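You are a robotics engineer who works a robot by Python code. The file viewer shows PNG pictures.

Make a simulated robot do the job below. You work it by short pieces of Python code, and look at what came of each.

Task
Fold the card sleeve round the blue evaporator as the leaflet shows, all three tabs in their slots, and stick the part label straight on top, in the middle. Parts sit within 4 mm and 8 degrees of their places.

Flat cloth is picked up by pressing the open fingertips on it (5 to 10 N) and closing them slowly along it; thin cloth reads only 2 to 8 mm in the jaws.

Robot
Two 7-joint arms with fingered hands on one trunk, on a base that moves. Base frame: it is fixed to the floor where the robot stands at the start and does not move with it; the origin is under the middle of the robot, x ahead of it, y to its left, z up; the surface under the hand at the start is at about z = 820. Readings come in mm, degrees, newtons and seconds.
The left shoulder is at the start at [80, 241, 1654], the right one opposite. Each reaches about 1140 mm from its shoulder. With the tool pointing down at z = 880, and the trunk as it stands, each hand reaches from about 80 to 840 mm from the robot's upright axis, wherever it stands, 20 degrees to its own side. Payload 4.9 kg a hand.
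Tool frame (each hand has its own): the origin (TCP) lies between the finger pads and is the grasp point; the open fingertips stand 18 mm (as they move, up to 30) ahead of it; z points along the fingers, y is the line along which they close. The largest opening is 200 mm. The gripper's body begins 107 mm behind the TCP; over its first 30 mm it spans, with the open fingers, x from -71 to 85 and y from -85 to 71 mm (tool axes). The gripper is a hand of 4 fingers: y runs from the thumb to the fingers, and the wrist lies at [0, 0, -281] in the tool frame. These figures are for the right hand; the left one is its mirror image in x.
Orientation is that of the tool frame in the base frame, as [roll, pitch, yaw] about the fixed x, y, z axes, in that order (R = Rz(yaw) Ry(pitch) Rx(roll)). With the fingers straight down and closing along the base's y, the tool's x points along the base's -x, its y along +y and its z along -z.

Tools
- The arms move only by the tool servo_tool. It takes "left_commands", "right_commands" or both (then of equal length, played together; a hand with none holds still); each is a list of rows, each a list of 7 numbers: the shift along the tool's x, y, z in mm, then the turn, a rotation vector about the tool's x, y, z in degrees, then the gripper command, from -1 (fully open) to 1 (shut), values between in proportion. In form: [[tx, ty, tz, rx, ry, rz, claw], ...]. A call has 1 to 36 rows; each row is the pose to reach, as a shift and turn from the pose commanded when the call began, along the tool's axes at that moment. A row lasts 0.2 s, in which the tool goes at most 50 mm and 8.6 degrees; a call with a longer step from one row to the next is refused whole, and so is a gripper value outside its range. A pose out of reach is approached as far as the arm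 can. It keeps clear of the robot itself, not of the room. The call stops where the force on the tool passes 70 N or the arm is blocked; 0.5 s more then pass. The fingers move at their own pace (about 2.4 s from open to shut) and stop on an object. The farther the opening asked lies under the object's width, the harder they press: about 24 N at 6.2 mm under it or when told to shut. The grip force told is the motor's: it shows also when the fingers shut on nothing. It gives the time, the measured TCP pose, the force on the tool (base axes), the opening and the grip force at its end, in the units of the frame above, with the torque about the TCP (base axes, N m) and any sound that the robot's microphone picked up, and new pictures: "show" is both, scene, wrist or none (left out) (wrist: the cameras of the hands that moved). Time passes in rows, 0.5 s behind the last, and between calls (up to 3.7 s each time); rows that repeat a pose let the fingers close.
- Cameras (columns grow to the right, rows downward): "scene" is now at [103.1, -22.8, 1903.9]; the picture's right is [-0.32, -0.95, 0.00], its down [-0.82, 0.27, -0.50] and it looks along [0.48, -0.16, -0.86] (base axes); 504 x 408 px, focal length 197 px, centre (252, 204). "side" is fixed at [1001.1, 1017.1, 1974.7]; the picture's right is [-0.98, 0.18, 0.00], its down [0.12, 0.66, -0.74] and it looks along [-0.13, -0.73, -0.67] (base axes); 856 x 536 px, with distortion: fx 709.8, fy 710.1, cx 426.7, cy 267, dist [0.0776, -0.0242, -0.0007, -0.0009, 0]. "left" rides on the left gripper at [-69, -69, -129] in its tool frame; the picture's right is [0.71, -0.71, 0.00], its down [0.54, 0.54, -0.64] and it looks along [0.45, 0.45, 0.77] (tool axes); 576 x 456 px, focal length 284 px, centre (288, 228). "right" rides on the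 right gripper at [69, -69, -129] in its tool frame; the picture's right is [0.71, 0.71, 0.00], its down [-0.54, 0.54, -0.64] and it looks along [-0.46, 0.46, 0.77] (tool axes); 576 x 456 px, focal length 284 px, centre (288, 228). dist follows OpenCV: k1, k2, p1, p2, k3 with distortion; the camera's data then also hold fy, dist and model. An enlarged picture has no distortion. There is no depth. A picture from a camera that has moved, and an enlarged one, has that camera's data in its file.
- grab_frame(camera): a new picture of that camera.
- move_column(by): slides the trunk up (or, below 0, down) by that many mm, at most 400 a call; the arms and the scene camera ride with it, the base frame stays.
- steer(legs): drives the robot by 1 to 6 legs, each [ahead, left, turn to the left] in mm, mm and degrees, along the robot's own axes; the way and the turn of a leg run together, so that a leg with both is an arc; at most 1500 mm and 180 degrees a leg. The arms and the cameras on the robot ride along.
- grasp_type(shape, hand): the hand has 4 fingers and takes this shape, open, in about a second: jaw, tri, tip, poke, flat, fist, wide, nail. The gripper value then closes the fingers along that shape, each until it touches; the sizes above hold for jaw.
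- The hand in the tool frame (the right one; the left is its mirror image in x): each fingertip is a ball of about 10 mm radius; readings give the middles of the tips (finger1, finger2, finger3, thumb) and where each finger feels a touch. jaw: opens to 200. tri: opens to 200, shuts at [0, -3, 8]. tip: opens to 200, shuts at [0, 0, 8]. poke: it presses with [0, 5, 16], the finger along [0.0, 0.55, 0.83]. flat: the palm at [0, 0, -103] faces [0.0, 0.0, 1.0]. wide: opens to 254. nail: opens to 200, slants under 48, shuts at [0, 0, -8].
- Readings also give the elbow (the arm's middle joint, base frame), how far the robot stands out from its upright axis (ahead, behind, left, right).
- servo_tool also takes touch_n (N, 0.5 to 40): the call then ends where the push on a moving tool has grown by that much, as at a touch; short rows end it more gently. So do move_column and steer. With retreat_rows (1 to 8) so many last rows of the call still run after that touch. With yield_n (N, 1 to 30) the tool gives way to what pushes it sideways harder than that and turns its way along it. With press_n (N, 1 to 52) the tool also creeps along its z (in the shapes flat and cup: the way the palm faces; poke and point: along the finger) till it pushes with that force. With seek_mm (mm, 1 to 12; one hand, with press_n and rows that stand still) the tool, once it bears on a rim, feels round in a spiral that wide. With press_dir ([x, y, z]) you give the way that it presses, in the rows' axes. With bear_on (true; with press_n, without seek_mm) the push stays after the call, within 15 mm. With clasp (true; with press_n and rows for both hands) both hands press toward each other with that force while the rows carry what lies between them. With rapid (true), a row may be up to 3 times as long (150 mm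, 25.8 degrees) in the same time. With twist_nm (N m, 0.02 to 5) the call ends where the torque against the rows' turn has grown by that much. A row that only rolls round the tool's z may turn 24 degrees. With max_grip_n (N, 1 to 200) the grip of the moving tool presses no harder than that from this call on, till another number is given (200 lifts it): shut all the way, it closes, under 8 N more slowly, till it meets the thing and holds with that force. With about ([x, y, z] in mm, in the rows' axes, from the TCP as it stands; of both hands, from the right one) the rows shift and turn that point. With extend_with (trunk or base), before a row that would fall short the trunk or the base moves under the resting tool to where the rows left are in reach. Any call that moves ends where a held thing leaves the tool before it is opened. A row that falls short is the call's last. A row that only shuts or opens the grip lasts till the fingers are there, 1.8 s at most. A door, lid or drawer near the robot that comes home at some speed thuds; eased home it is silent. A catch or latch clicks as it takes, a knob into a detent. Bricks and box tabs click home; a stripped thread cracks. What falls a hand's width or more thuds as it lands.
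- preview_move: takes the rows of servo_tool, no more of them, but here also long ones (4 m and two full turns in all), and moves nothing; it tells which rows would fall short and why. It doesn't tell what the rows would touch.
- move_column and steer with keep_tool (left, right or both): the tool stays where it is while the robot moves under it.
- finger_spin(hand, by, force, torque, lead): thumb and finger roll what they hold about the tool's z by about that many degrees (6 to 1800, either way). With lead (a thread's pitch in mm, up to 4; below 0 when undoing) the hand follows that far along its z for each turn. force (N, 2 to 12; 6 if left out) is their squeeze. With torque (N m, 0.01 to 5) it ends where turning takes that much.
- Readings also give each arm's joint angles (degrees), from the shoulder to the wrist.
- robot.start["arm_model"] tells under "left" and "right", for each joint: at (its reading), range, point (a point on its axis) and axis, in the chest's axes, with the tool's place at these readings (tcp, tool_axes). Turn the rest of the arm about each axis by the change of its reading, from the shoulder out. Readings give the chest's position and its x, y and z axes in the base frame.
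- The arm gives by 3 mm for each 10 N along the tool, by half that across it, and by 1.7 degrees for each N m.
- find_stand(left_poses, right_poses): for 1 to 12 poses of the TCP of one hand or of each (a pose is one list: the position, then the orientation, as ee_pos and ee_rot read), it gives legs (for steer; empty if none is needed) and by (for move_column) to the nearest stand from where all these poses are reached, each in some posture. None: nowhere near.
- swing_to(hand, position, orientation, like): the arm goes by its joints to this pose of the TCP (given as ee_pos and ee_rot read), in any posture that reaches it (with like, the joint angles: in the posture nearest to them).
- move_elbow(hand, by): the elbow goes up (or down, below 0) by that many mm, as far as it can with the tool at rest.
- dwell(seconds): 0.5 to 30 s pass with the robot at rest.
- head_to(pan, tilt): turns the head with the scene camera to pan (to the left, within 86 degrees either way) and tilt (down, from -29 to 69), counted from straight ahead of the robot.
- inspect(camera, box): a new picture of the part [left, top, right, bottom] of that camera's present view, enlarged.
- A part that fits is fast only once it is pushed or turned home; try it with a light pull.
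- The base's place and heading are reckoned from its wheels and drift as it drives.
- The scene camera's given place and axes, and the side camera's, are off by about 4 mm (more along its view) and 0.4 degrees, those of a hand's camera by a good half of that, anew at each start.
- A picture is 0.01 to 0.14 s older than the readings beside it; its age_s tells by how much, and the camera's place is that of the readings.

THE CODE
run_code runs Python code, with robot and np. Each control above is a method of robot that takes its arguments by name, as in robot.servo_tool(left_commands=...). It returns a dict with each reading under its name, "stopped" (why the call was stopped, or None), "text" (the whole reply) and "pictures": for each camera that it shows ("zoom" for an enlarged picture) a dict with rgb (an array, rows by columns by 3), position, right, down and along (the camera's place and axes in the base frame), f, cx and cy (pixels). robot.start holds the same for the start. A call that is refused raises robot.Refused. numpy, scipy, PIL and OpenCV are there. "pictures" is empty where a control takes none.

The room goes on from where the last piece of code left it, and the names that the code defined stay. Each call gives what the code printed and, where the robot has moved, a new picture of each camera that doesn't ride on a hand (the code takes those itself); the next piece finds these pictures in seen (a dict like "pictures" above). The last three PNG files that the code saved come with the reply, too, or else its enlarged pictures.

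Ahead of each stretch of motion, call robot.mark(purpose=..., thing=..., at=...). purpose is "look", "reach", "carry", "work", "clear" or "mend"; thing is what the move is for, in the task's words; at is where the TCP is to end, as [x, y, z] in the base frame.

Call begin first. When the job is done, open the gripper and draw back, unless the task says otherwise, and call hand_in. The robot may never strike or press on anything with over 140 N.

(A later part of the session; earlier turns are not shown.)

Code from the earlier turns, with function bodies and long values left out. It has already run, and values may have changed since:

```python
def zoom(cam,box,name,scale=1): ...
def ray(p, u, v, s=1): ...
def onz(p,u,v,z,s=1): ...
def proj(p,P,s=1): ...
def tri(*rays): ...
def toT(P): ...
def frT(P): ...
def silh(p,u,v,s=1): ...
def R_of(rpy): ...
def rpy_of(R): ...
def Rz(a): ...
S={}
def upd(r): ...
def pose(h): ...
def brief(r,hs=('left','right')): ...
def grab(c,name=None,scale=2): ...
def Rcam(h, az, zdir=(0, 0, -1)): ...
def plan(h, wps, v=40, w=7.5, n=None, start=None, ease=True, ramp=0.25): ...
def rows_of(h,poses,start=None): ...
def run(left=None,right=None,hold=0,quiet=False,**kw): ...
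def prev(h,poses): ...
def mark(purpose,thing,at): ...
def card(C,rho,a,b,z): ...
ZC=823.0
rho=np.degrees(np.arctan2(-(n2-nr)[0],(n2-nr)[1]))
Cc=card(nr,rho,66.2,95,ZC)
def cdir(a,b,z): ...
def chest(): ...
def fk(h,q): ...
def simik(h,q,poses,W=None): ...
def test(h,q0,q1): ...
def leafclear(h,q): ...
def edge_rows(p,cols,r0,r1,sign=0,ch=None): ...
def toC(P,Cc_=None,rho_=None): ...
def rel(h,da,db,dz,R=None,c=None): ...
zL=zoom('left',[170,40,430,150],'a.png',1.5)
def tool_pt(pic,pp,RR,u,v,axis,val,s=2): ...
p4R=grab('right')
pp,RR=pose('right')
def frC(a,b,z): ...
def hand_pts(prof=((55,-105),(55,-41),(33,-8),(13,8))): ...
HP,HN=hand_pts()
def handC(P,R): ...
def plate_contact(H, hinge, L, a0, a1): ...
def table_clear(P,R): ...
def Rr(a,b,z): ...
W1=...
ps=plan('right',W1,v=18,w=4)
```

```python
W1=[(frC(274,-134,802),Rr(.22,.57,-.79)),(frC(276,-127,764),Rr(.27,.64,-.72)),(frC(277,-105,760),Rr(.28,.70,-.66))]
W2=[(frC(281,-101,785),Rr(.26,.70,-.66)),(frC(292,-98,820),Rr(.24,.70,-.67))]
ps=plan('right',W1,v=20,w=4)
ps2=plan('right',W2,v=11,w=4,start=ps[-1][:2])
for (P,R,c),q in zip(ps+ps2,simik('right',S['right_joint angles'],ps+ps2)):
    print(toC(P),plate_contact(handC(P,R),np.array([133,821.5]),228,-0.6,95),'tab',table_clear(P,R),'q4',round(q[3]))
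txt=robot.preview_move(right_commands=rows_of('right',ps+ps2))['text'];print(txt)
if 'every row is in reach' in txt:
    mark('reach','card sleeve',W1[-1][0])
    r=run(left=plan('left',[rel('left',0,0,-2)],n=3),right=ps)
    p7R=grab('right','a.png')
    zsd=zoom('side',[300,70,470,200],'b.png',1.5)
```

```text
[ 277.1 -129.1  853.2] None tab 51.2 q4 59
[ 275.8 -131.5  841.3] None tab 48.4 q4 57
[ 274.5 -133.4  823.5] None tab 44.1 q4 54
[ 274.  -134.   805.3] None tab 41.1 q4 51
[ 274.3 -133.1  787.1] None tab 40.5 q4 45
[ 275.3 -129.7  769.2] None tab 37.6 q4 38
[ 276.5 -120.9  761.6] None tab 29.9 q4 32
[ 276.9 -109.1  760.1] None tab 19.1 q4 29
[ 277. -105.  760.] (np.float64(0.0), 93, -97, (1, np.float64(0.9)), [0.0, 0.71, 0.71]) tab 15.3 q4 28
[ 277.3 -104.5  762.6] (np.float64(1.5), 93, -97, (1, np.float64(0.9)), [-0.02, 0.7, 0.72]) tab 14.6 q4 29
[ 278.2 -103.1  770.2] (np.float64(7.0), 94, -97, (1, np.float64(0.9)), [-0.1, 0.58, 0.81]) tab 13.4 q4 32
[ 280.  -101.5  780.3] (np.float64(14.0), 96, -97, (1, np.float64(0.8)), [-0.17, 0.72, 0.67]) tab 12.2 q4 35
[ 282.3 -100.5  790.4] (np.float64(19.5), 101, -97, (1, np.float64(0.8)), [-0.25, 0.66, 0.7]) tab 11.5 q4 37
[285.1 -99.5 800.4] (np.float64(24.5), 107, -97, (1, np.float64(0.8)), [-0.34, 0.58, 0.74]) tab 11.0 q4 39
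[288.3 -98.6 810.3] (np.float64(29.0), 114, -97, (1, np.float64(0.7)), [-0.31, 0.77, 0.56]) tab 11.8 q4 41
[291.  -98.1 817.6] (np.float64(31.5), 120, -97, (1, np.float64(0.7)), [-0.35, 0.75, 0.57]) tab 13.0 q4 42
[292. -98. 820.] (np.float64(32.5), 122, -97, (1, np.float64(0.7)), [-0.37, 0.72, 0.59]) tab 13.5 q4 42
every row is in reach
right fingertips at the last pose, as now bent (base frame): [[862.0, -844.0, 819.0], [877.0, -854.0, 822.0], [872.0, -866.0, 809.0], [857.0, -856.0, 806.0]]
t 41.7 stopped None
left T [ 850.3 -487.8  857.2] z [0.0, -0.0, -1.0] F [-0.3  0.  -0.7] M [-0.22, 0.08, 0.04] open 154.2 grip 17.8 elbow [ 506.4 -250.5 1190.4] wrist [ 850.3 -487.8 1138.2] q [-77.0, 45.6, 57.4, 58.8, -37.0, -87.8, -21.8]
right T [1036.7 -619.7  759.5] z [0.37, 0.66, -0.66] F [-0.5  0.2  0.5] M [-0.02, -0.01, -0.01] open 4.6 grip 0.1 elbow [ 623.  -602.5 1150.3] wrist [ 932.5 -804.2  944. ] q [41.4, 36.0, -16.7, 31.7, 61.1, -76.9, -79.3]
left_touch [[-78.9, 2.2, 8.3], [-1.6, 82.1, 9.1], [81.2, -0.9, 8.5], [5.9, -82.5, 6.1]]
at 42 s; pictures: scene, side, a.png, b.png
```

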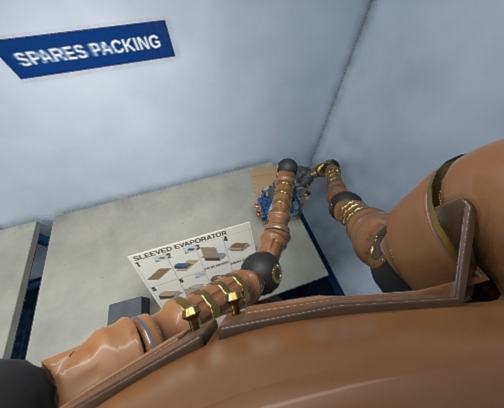

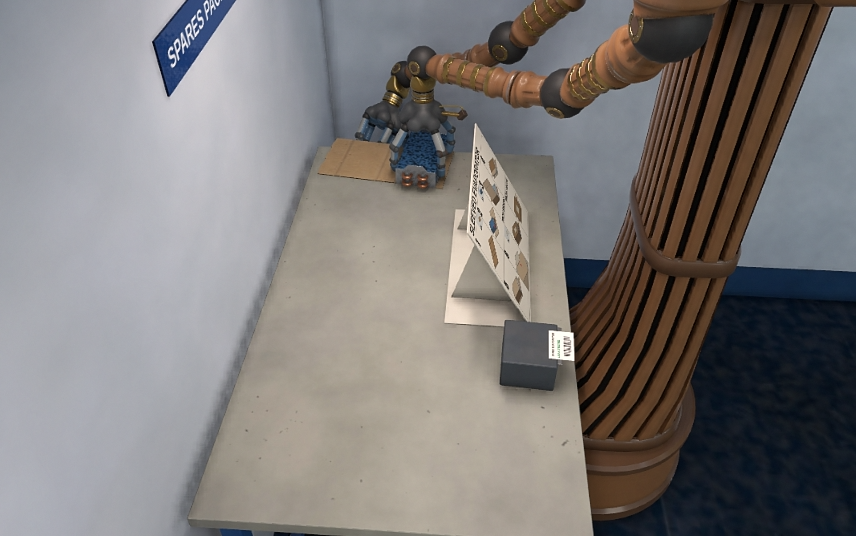

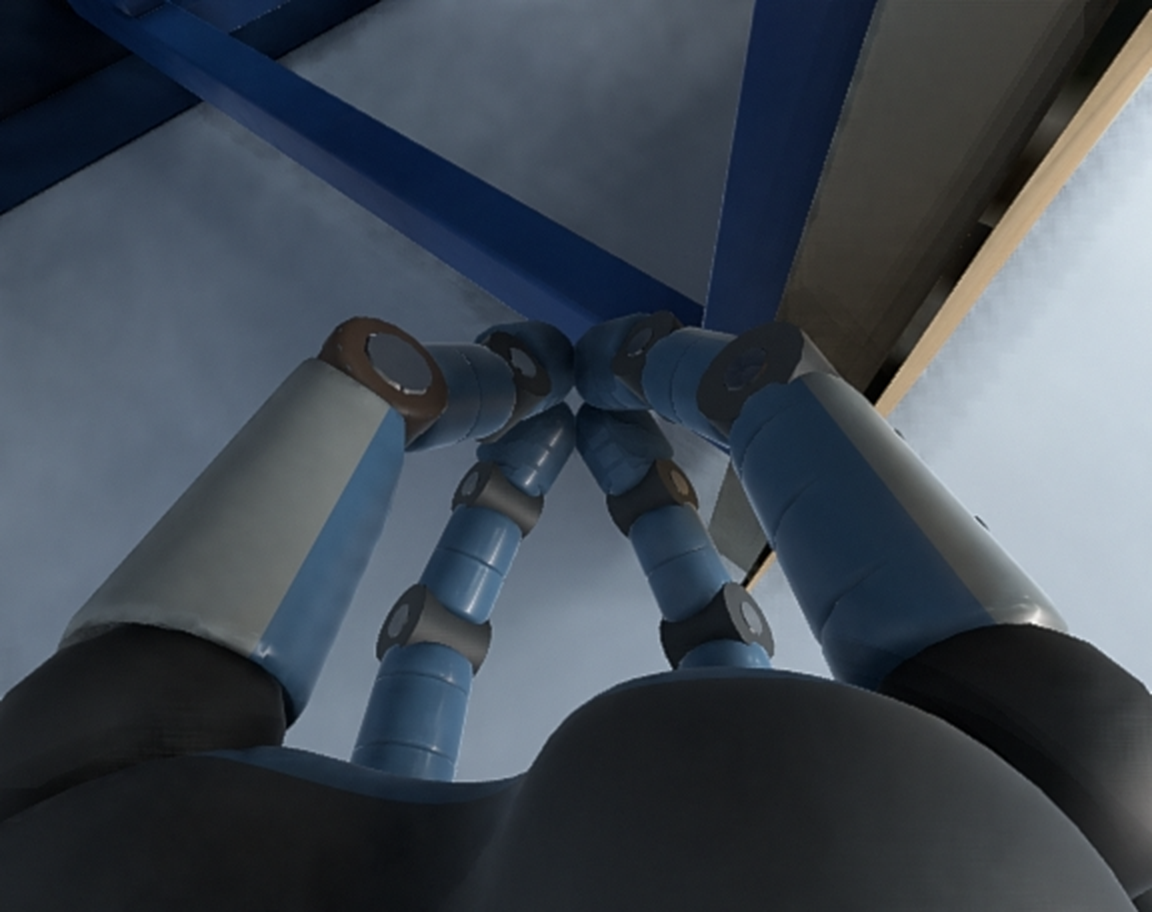

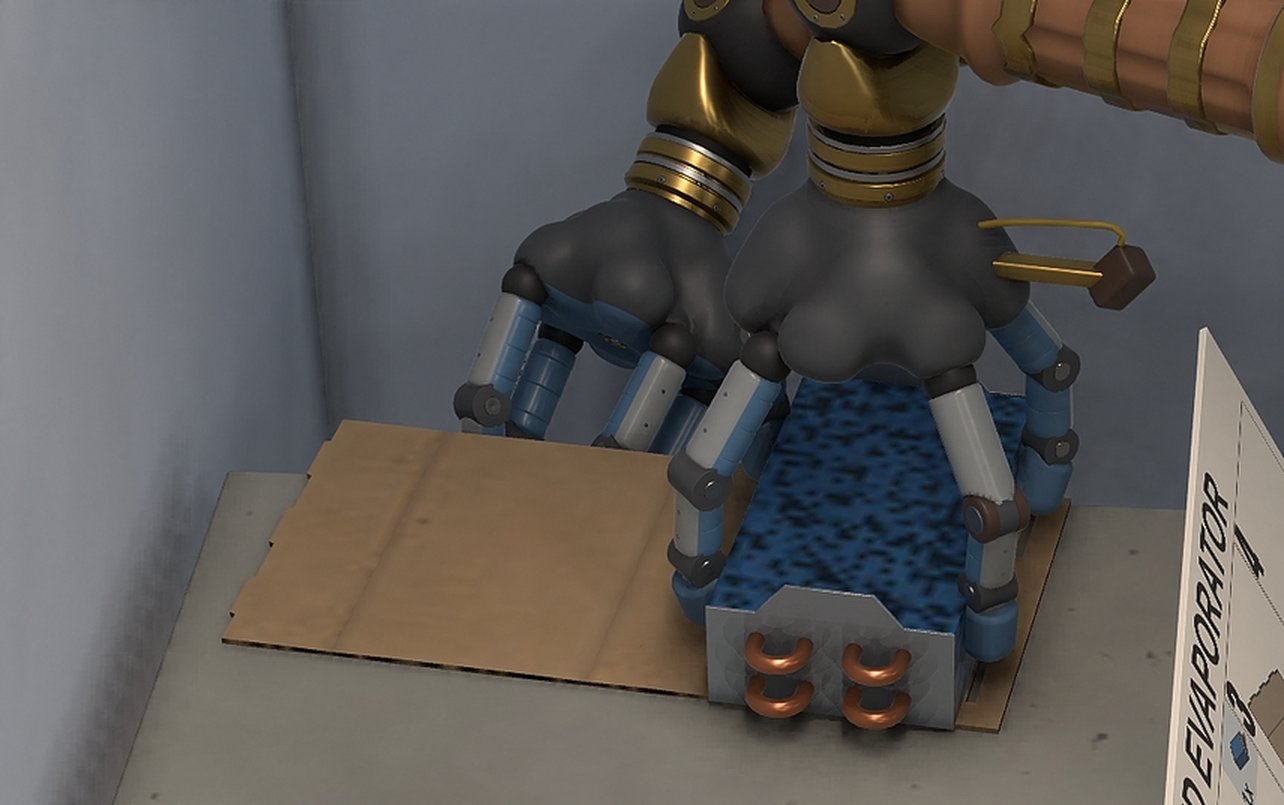

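```python
W2=[(frC(281,-99,785),Rr(.26,.70,-.66)),(frC(292,-96,820),Rr(.24,.70,-.67))]
mark('work','card sleeve',W2[-1][0])
r=run(right=plan('right',W2,v=10,w=4),touch_n=6,hold=1)
brief(r,['left'])
p7R=grab('right','a.png')
zsd=zoom('side',[300,70,470,200],'b.png',1.5)
print([l for l in r['text'].split('\n') if 'mean' in l or 'sound' in l])
```

```text
t 45.2 stopped None
right T [1050.3 -611.9  821. ] z [0.33, 0.66, -0.67] F [-1.3 -2.  -1.8] M [0.02, -0.04, 0.1] open 4.8 grip 0.0 elbow [ 612.  -590.6 1135.6] wrist [ 957.3 -797.8 1010.2] q [42.2, 33.5, -18.0, 46.3, 57.9, -84.3, -68.5]
left_touch [[-78.7, 1.7, 9.6], [-0.2, 82.0, 8.2], [81.1, -1.6, 10.0], [4.8, -83.2, 5.8]]
right_touch [[47.3, 3.6, -20.6], None, None, None]
t 45.2 stopped None
left T [ 849.7 -487.5  859.6] z [-0.0, 0.01, -1.0] F [2.3 1.8 1.6] M [-0.04, 0.03, 0.39] open 154.1 grip 18.1 elbow [ 509.6 -254.4 1190.7] wrist [ 849.8 -489.9 1140.6] q [-76.9, 45.7, 57.4, 58.6, -37.5, -88.0, -21.0]
[]
at 45 s; pictures: scene, side, a.png, b.png
```

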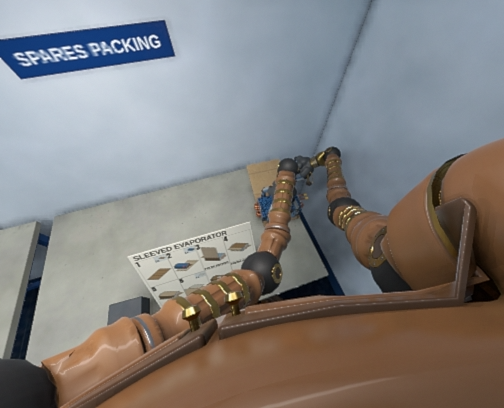

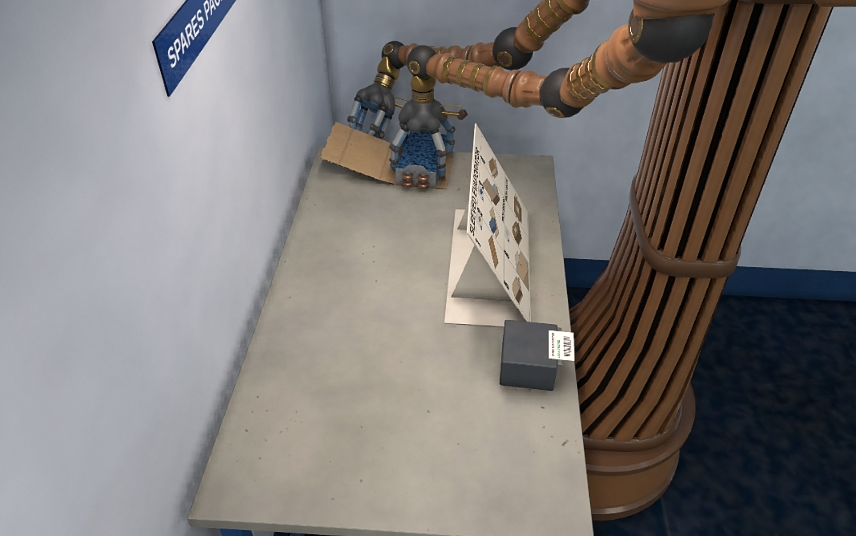

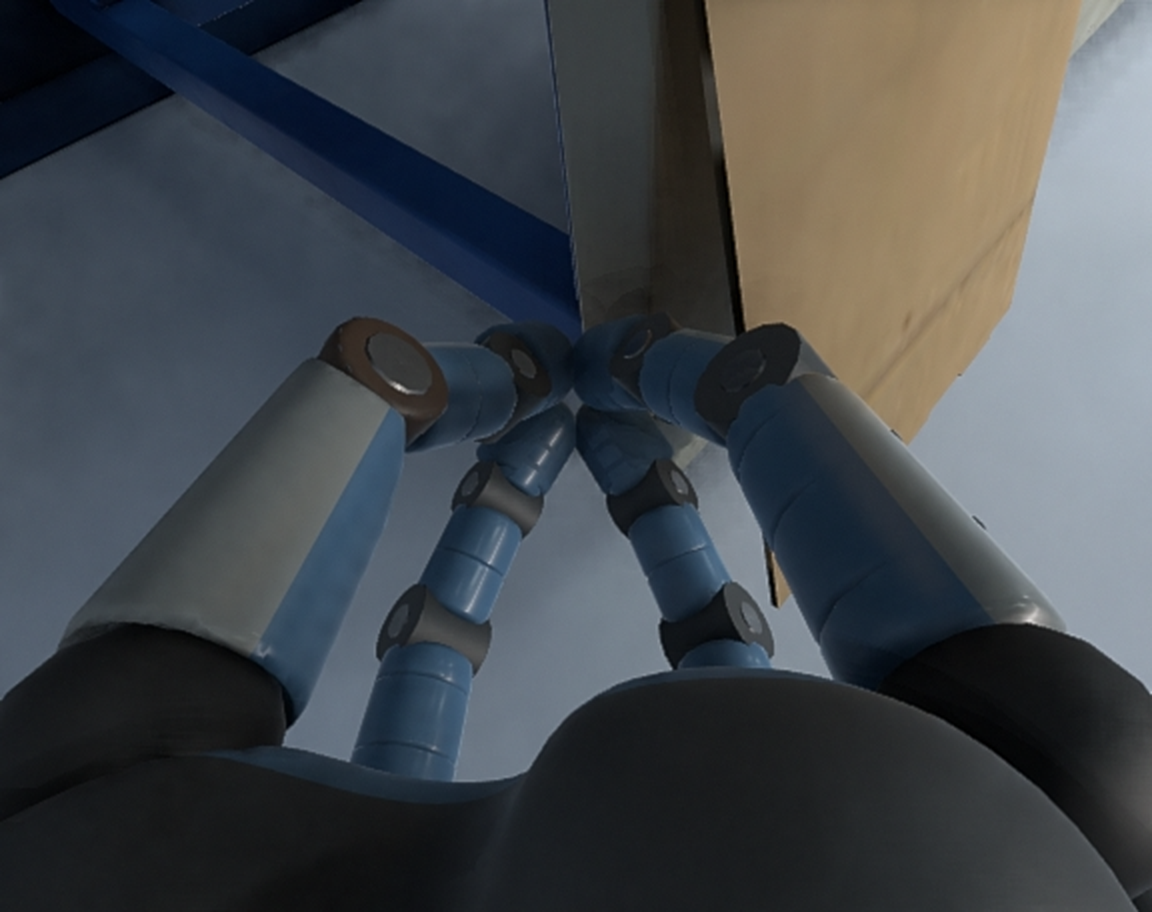

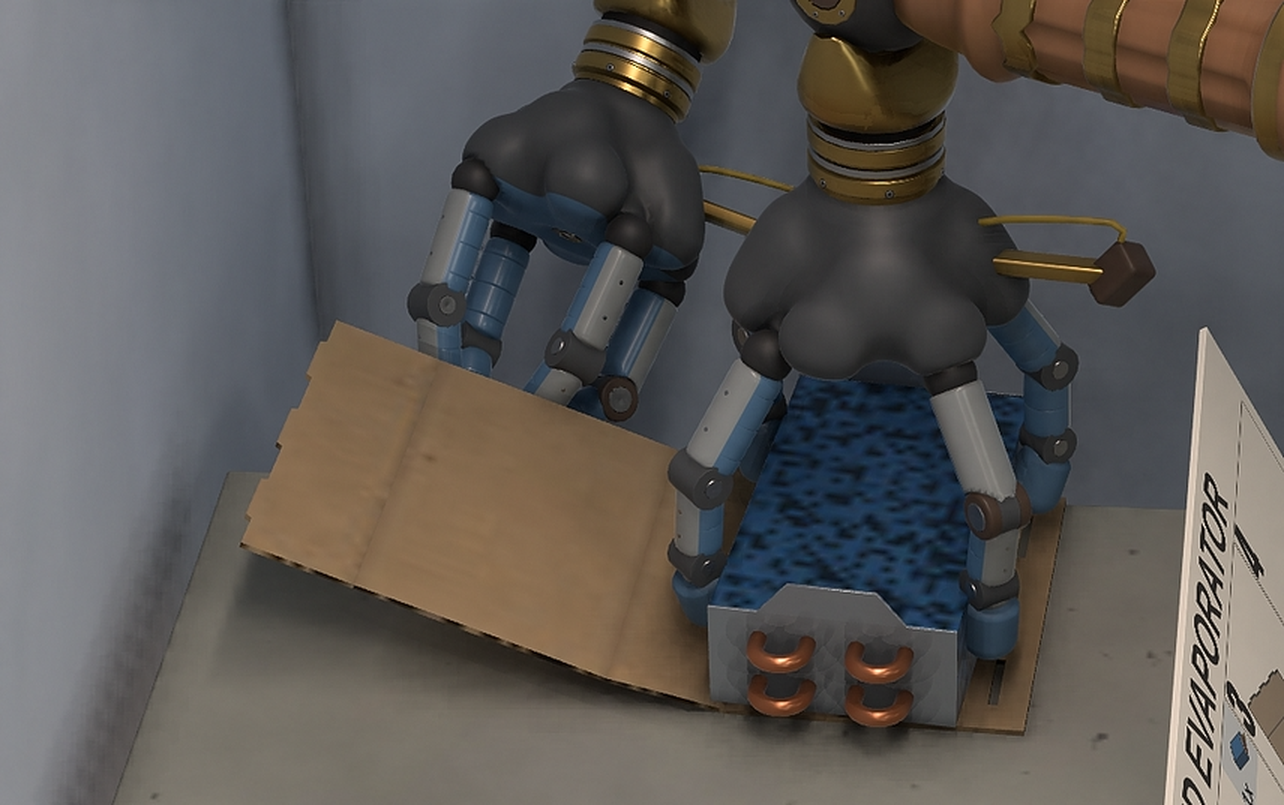

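```python
p7L=grab('left','a.png')
zs7=zoom('scene',[235,150,325,240],'b.png',2)
zsd2=zoom('side',[375,140,465,200],'c.png',1.5)
r=upd(robot.grab_frame(camera='left'));brief(r)
```

```text
t None stopped None
left T [ 849.7 -487.5  859.6] z [-0.0, 0.01, -1.0] F [2.3 1.8 1.6] M [-0.04, 0.03, 0.39] open 154.1 grip 18.1 elbow [ 509.6 -254.4 1190.7] wrist [ 849.8 -489.9 1140.6] q [-76.9, 45.7, 57.4, 58.6, -37.5, -88.0, -21.0]
right T [1050.3 -611.9  821. ] z [0.33, 0.66, -0.67] F [-1.3 -2.  -1.8] M [0.02, -0.04, 0.1] open 4.8 grip 0.0 elbow [ 612.  -590.6 1135.6] wrist [ 957.3 -797.8 1010.2] q [42.2, 33.5, -18.0, 46.3, 57.9, -84.3, -68.5]
at 45 s; pictures: a.png, b.png, c.png
```

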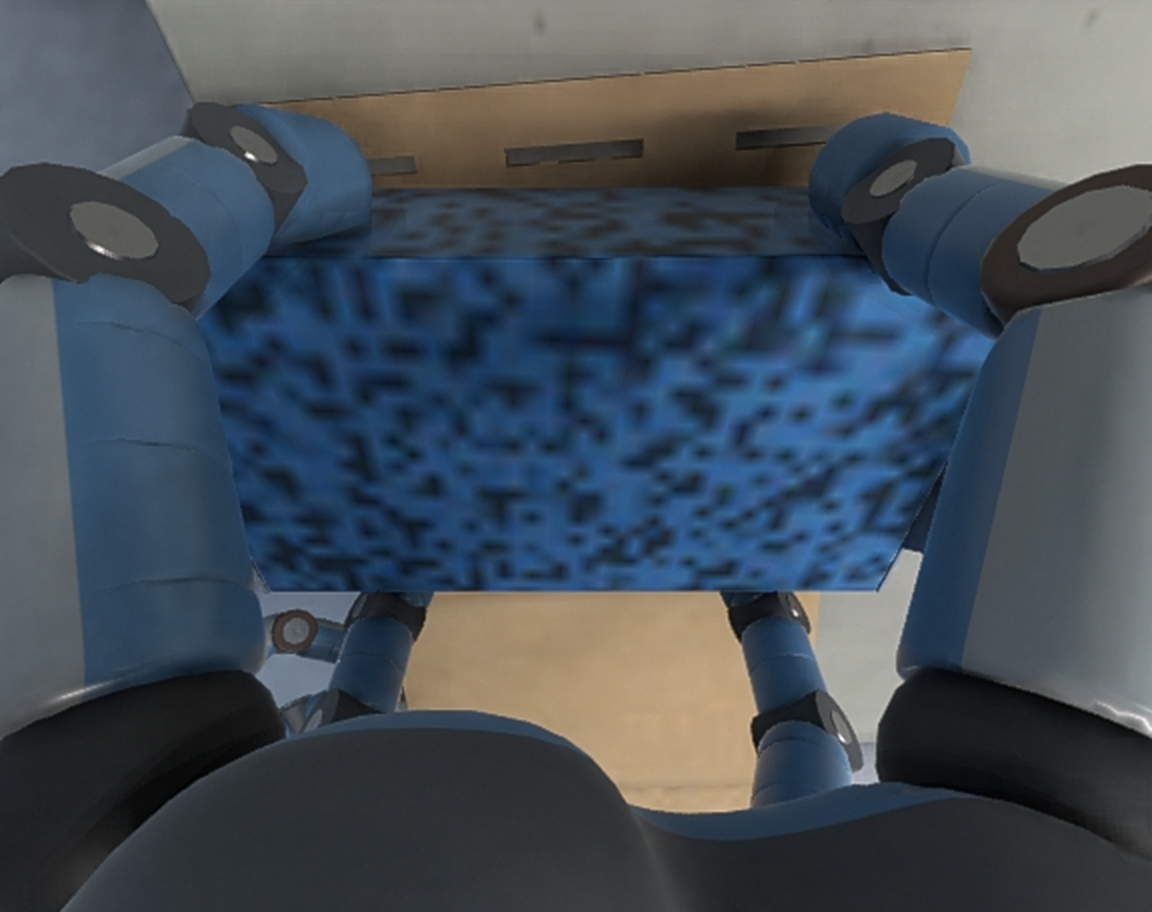

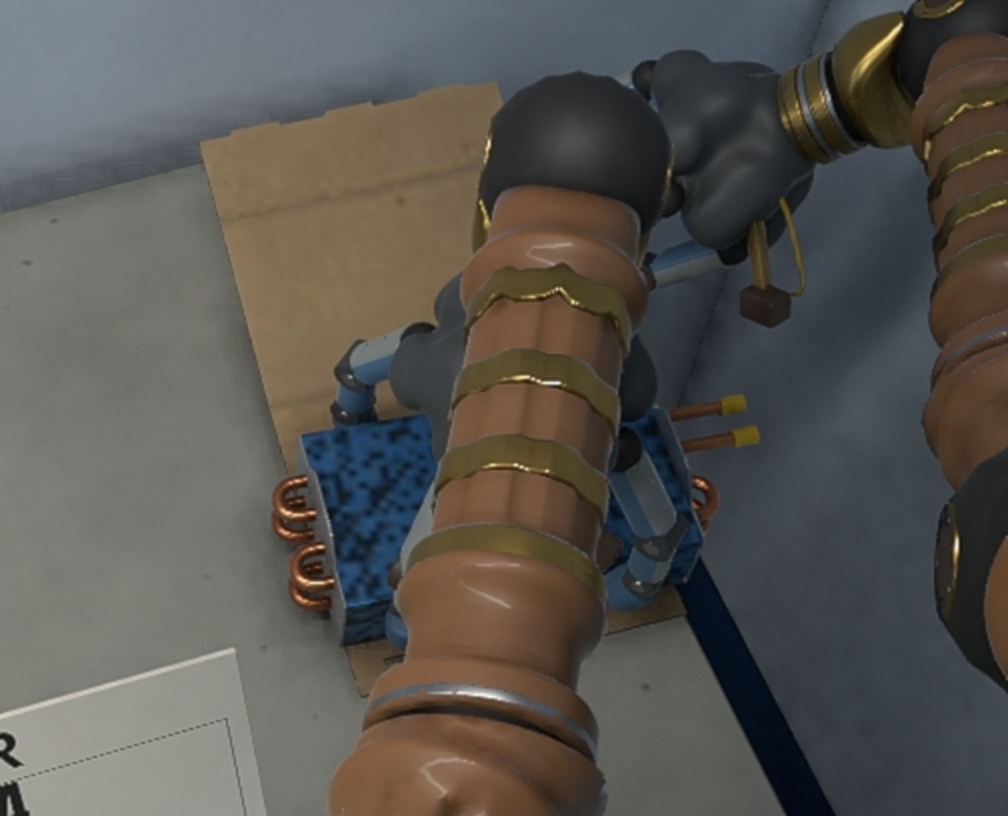

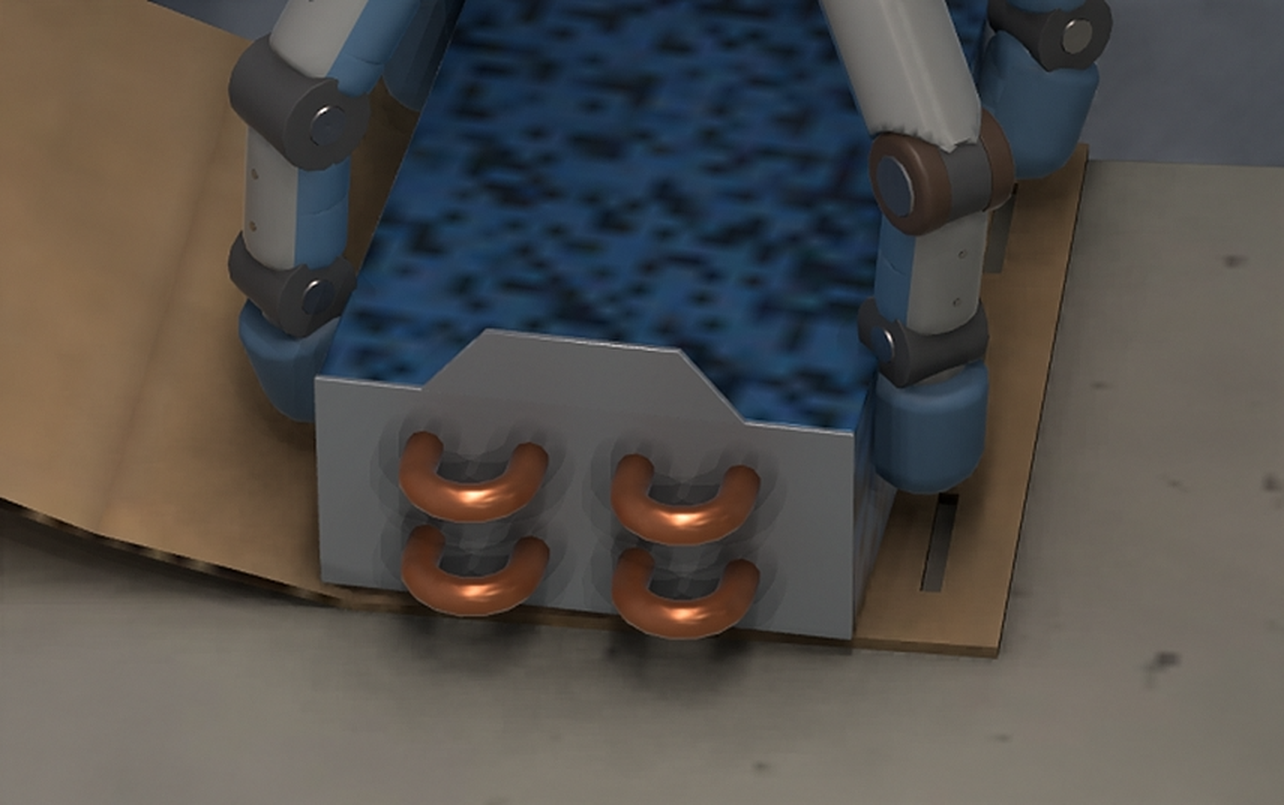

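```python
def card_from(pic,e1,e2,slot,s=2,z=ZC):
    # two points of the near edge, and the middle slot's two ends
    A=toT(onz(pic,*e1,z,s));B=toT(onz(pic,*e2,z,s));rh=np.degrees(np.arctan2(-(B-A)[0],(B-A)[1]))
    m=np.mean([toT(onz(pic,*q,z,s)) for q in slot],0);e=(B-A)/np.linalg.norm(B-A);f=A+e*((m-A)@e)
    return card(f,rh,66.2,0,z),rh
Cold,rhoold=Cc.copy(),rho
Cn,rn=card_from(p7L,(290,101),(970,48),[(505,157),(643,148)])
print(Cn,rn,'old',Cold,rhoold, 'corner',toC(onz(p7L,970,48,ZC,2),Cn,rn))
# same measure at the set-down
Cb,rb=card_from(zL,(0,167),(863,163),[(276,283),(500,282)],1.5);print('at set-down',Cb,rb)
Cc,rho=Cn,rn
print('left tcp',toC(pose('left')[0]),'right tcp',toC(pose('right')[0]))
# card profile on its left edge from the side camera
def on_b(pic,u,v,b,s):
    o,d=ray(pic,u,v,s);o1=toC(o);d1=toC(o+d)-o1;return o1+d1*(b-o1[1])/d1[1]
k=on_b(zsd2,998,649,95,1.5);print('near corner',k)
def prof(pic,pts,s=1.5,b=95):
    Q=np.array([on_b(pic,u,v,b,s)-k+[0,95,ZC] for u,v in pts]);d=np.diff(Q,axis=0)
    print(Q[:,[0,2]].round(1).tolist(),'len',np.linalg.norm(d,axis=1),'ang',np.degrees(np.arctan2(d[:,2],d[:,0])));return Q
prof(zsd,[(1025,729),(722,706),(603,676),(354,585),(241,543)])
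def plate_contact(H,hinge,L,a0,a1,bl=-95):
    for ph in np.arange(a1,a0,-0.5):
        e=np.array([np.cos(np.radians(ph)),np.sin(np.radians(ph))]);d=H[:,[0,2]]-hinge
        s=np.clip(d@e,0,L);b=np.clip(H[:,1],bl,bl+190)
        Q=np.c_[hinge[0]+s*e[0],b,hinge[1]+s*e[1]];D=np.linalg.norm(H-Q,axis=1);i=np.argmin(D)
        if D[i]<11.5: return float(ph),round(s[i]),round(b[i]),HN[i][0],float(HN[i][1]),np.round((Q[i]-H[i])/D[i],2).tolist()
print('now',plate_contact(handC(*pose('right')),np.array([186,832]),172,0,120),table_clear(*pose('right')))
W=[(frC(298,-105,838),Rr(.24,.71,-.66)),(frC(298,-92,862),Rr(.20,.72,-.66)),(frC(292,-88,880),Rr(.18,.72,-.67))]
ps=plan('right',W,v=10,w=4)
for (P,R,c),q in zip(ps,simik('right',S['right_joint angles'],ps)):
    print(toC(P),plate_contact(handC(P,R),np.array([186,832]),172,0,120),'tab',table_clear(P,R),'q4',round(q[3]),toT(fk('right',q)[2][5]))
```

```text
[ 838.2 -483.8  823. ] -3.568421969609538 old [ 841.1 -486.5  823. ] -7.673826191671017 corner [ -0.   95.9 823. ]
at set-down [ 841.9 -488.9  823. ] -7.698120809613271
left tcp [ 77.9  -3.  859.6] right tcp [ 285.8 -114.7  821. ]
near corner [ -2.7  95.  808.1]
[[-0.4, 824.6], [137.2, 824.0], [191.2, 835.3], [302.6, 874.1], [352.6, 891.9]] len [137.6  55.2 118.   53.1] ang [-0.3 11.8 19.2 19.6]
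now (37.0, 65, -95, 1, 1.0, [-0.06, 0.99, 0.09]) 11.8
[ 287.1 -114.   822.2] (38.5, 67, -95, 1, 1.0, [-0.15, 0.97, 0.19]) tab 11.5 q4 43 [ 959.7 -797.7 1010.9]
[ 290.8 -111.8  825.8] (41.5, 71, -95, 1, 1.0, [-0.35, 0.85, 0.39]) tab 10.3 q4 41 [ 966.5 -797.8 1013.8]
[ 295.8 -108.   832.1] (44.5, 79, -95, 1, 1.0, [-0.52, 0.66, 0.53]) tab 10.0 q4 39 [ 976.5 -797.9 1018.8]
[ 298.3 -104.   840.1] (48.5, 87, -95, 1, 0.9, [-0.53, 0.71, 0.46]) tab 13.2 q4 38 [ 984.7 -797.3 1025.7]
[298.8 -99.3 848.2] (53.5, 96, -95, 1, 0.9, [-0.63, 0.62, 0.46]) tab 15.0 q4 40 [ 989.3 -794.  1033.9]
[298.6 -94.6 856.3] (58.0, 104, -95, 1, 0.8, [-0.72, 0.53, 0.45]) tab 17.4 q4 42 [ 992.9 -790.5 1042.1]
[297.5 -91.  864.9] (61.5, 113, -95, 1, 0.7, [-0.74, 0.55, 0.4]) tab 23.2 q4 44 [ 995.6 -787.7 1051.1]
[295.  -89.  873.2] (65.0, 121, -95, 1, 0.7, [-0.7, 0.64, 0.33]) tab 30.4 q4 46 [ 995.8 -785.4 1060.5]
[292.8 -88.2 878.3] (67.0, 125, -95, 1, 0.7, [-0.75, 0.58, 0.32]) tab 35.2 q4 48 [ 995.3 -784.5 1066.2]
[292. -88. 880.] (67.5, 126, -95, 1, 0.7, [-0.75, 0.58, 0.31]) tab 36.8 q4 48 [ 995.1 -784.2 1068.2]
at 45 s; pictures: none, as the robot has not moved
```

```python
def finger_prof(claw):
    r_=10+50*(1-claw);th=np.radians(np.interp(r_,[12,60,110],[45,27,0]))
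    tip=np.array([r_,8.]);dip=tip+24*np.array([np.sin(th),-np.cos(th)]);B=np.array([54,-105.]);d=dip-B;D=np.linalg.norm(d)
    L1,L2=64,40
    x=min((L1**2-L2**2+D**2)/(2*D),L1);y=np.sqrt(max(L1**2-x*x,0));e=d/D
    return [B,B+x*e+y*np.array([e[1],-e[0]]),dip,tip]
for c in(0.95,0.4,0,-0.5,-1): print(c,np.array(finger_prof(c)).round().tolist())
def handC(P,R,c=0.95): 
    H=hand_pts(finger_prof(c))[0];return np.array([toC(x) for x in P+H@R.T])
def table_clear(P,R,c=0.95):
    H=np.array([toT(x) for x in P+hand_pts(finger_prof(c))[0]@R.T]);dv=np.maximum(-574.5-H[:,1],0);dz=np.maximum(np.maximum(H[:,2]-820,782-H[:,2]),0)
    return round(np.hypot(dv,dz).min()-11,1)
print('now',plate_contact(handC(*pose('right')),np.array([186,832]),172,0,120,-93))
W=[(frC(305,-122,820),Rr(.28,.70,-.66),0.45),(frC(318,-122,838),Rr(.28,.68,-.68),-0.05),(frC(316,-116,868),Rr(.22,.66,-.72),-0.2),(frC(306,-108,892),Rr(.18,.62,-.76),-0.2)]
ps=plan('right',W,v=8,w=3)
for (P,R,c),q in zip(ps,simik('right',S['right_joint angles'],ps)):
    H=handC(P,R,c)
    print(toC(P),round(c,2),plate_contact(H,np.array([186,832]),172,0,120,-93),'tip1',H[47],'tab',table_clear(P,R,c),'q4',round(q[3]),toT(fk('right',q)[2][5])[1].round())
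```

```text
0.95 [[54.0, -105.0], [53.0, -41.0], [29.0, -9.0], [13.0, 8.0]]
0.4 [[54.0, -105.0], [76.0, -45.0], [54.0, -12.0], [40.0, 8.0]]
0 [[54.0, -105.0], [87.0, -50.0], [71.0, -13.0], [60.0, 8.0]]
-0.5 [[54.0, -105.0], [94.0, -55.0], [91.0, -15.0], [85.0, 8.0]]
-1 [[54.0, -105.0], [88.0, -51.0], [110.0, -16.0], [110.0, 8.0]]
now (19.0, 70, -93, 1, 1.5, [-0.05, 0.99, 0.16])
[ 286.5 -115.1  820.9] 0.93 (19.5, 70, -93, 1, 1.5, [-0.07, 0.98, 0.19]) tip1 [ 280.3 -100.9  820.7] tab 12.2 q4 43 -798.0
[ 288.8 -116.2  820.6] 0.88 (21.5, 70, -93, 1, 1.5, [-0.06, 0.99, 0.15]) tip1 [ 280.8 -100.3  821.5] tab 11.7 q4 42 -800.0
[ 292.6 -117.9  820.3] 0.79 (23.5, 70, -93, 1, 1.4, [-0.03, 1.0, 0.06]) tip1 [281.6 -99.2 822.9] tab 10.9 q4 39 -803.0
[ 298.1 -120.2  820.1] 0.66 (26.5, 72, -93, 1, 1.4, [-0.11, 0.97, 0.22]) tip1 [282.3 -97.2 825.2] tab 9.4 q4 35 -807.0
[ 305.2 -122.   820. ] 0.44 (33.5, 73, -93, 1, 1.3, [-0.17, 0.95, 0.25]) tip1 [281.8 -92.6 829.1] tab 6.6 q4 29 -811.0
[ 311.4 -122.2  824. ] 0.26 (45.5, 78, -93, 1, 1.0, [-0.26, 0.93, 0.26]) tip1 [281.8 -87.  836.1] tab 7.7 q4 29 -810.0
[ 315.7 -122.1  830.2] 0.12 (51.0, 85, -93, 1, 1.0, [-0.49, 0.78, 0.39]) tip1 [281.3 -82.3 844.7] tab 14.1 q4 30 -808.0
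[ 318.  -122.   837.4] -0.04 (56.0, 92, -93, 1, 1.0, [-0.63, 0.65, 0.42]) tip1 [278.3 -77.1 854.3] tab 23.3 q4 33 -807.0
[ 317.8 -121.5  845. ] -0.09 (59.5, 98, -93, 1, 1.0, [-0.7, 0.58, 0.41]) tip1 [276.1 -75.1 862.7] tab 31.7 q4 36 -805.0
[ 317.4 -120.1  852.4] -0.12 (62.5, 105, -93, 1, 1.0, [-0.79, 0.46, 0.41]) tip1 [274.1 -72.8 870.7] tab 39.7 q4 38 -802.0
[ 316.8 -118.3  859.7] -0.16 (65.0, 112, -93, 1, 1.0, [-0.86, 0.3, 0.4]) tip1 [272.  -70.2 878.7] tab 47.7 q4 40 -800.0
[ 316.1 -116.3  867. ] -0.19 (67.5, 119, -93, 1, 1.0, [-0.92, 0.1, 0.38]) tip1 [269.8 -67.3 886.6] tab 50.5 q4 42 -796.0
[ 314.8 -114.2  874.2] -0.2 (69.0, 125, -92, 1, 1.0, [-0.93, 0.0, 0.36]) tip1 [268.1 -65.1 893.5] tab 50.1 q4 45 -792.0
[ 312.2 -112.1  880.8] -0.2 (71.0, 131, -89, 1, 1.0, [-0.95, 0.0, 0.33]) tip1 [265.3 -63.1 899.7] tab 50.3 q4 48 -787.0
[ 309.7 -110.4  885.8] -0.2 (72.5, 135, -87, 1, 1.0, [-0.95, 0.0, 0.3]) tip1 [262.6 -61.4 904.4] tab 50.9 q4 50 -783.0
[ 307.7 -109.1  889.3] -0.2 (73.5, 137, -85, 1, 1.0, [-0.96, 0.0, 0.28]) tip1 [260.5 -60.1 907.7] tab 51.5 q4 51 -780.0
[ 306.4 -108.3  891.3] -0.2 (74.5, 139, -84, 1, 1.0, [-0.96, 0.0, 0.27]) tip1 [259.2 -59.3 909.6] tab 51.9 q4 52 -778.0
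[ 306. -108.  892.] -0.2 (74.5, 139, -84, 1, 1.0, [-0.96, 0.0, 0.27]) tip1 [258.8 -59.  910.3] tab 52.1 q4 53 -777.0
at 45 s; pictures: none, as the robot has not moved
```

```python
p,R=pose('left')
mark('mend','blue evaporator',toT(p))
r=run(left=[(p,R,1.0)]*4,press_n=16,bear_on=True);brief(r,['right']);print(S['left_fingertips'])
zsd=zoom('side',[300,70,470,200],'a.png',1.5)
p8R=grab('right','b.png')
```

```text
t 46.5 stopped None
left T [ 849.7 -487.6  859.3] z [-0.0, 0.01, -1.0] F [ 0.3  3.6 10.9] M [0.04, 0.04, 0.43] open 154.1 grip 18.0 elbow [ 504.4 -250.8 1189.6] wrist [ 849.8 -490.  1140.3] q [-76.8, 45.7, 57.2, 58.4, -37.4, -87.9, -20.9]
left_mean force [1.78, 2.09, 9.55]
left_touch [[-78.6, 2.2, 8.5], [0.0, 82.6, 9.1], [80.2, -1.4, 9.0], [5.3, -82.9, 5.8]]
right_mean force [-0.67, -2.64, -1.43]
right_touch [[47.9, 3.7, -19.8], None, None, None]
t 46.5 stopped None
right T [1050.3 -612.   821. ] z [0.33, 0.66, -0.67] F [-0.  -3.1 -1.7] M [0.08, -0.07, 0.11] open 5.2 grip 0.0 elbow [ 615.4 -593.5 1136.7] wrist [ 957.4 -797.9 1010.2] q [42.2, 33.6, -17.9, 46.0, 58.0, -84.2, -68.7]
[[-83.2, -2.1, 9.2], [3.8, 86.7, 9.2], [85.5, 2.4, 9.4], [-0.4, -88.2, 9.7]]
at 46 s; pictures: scene, side, a.png, b.png
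```

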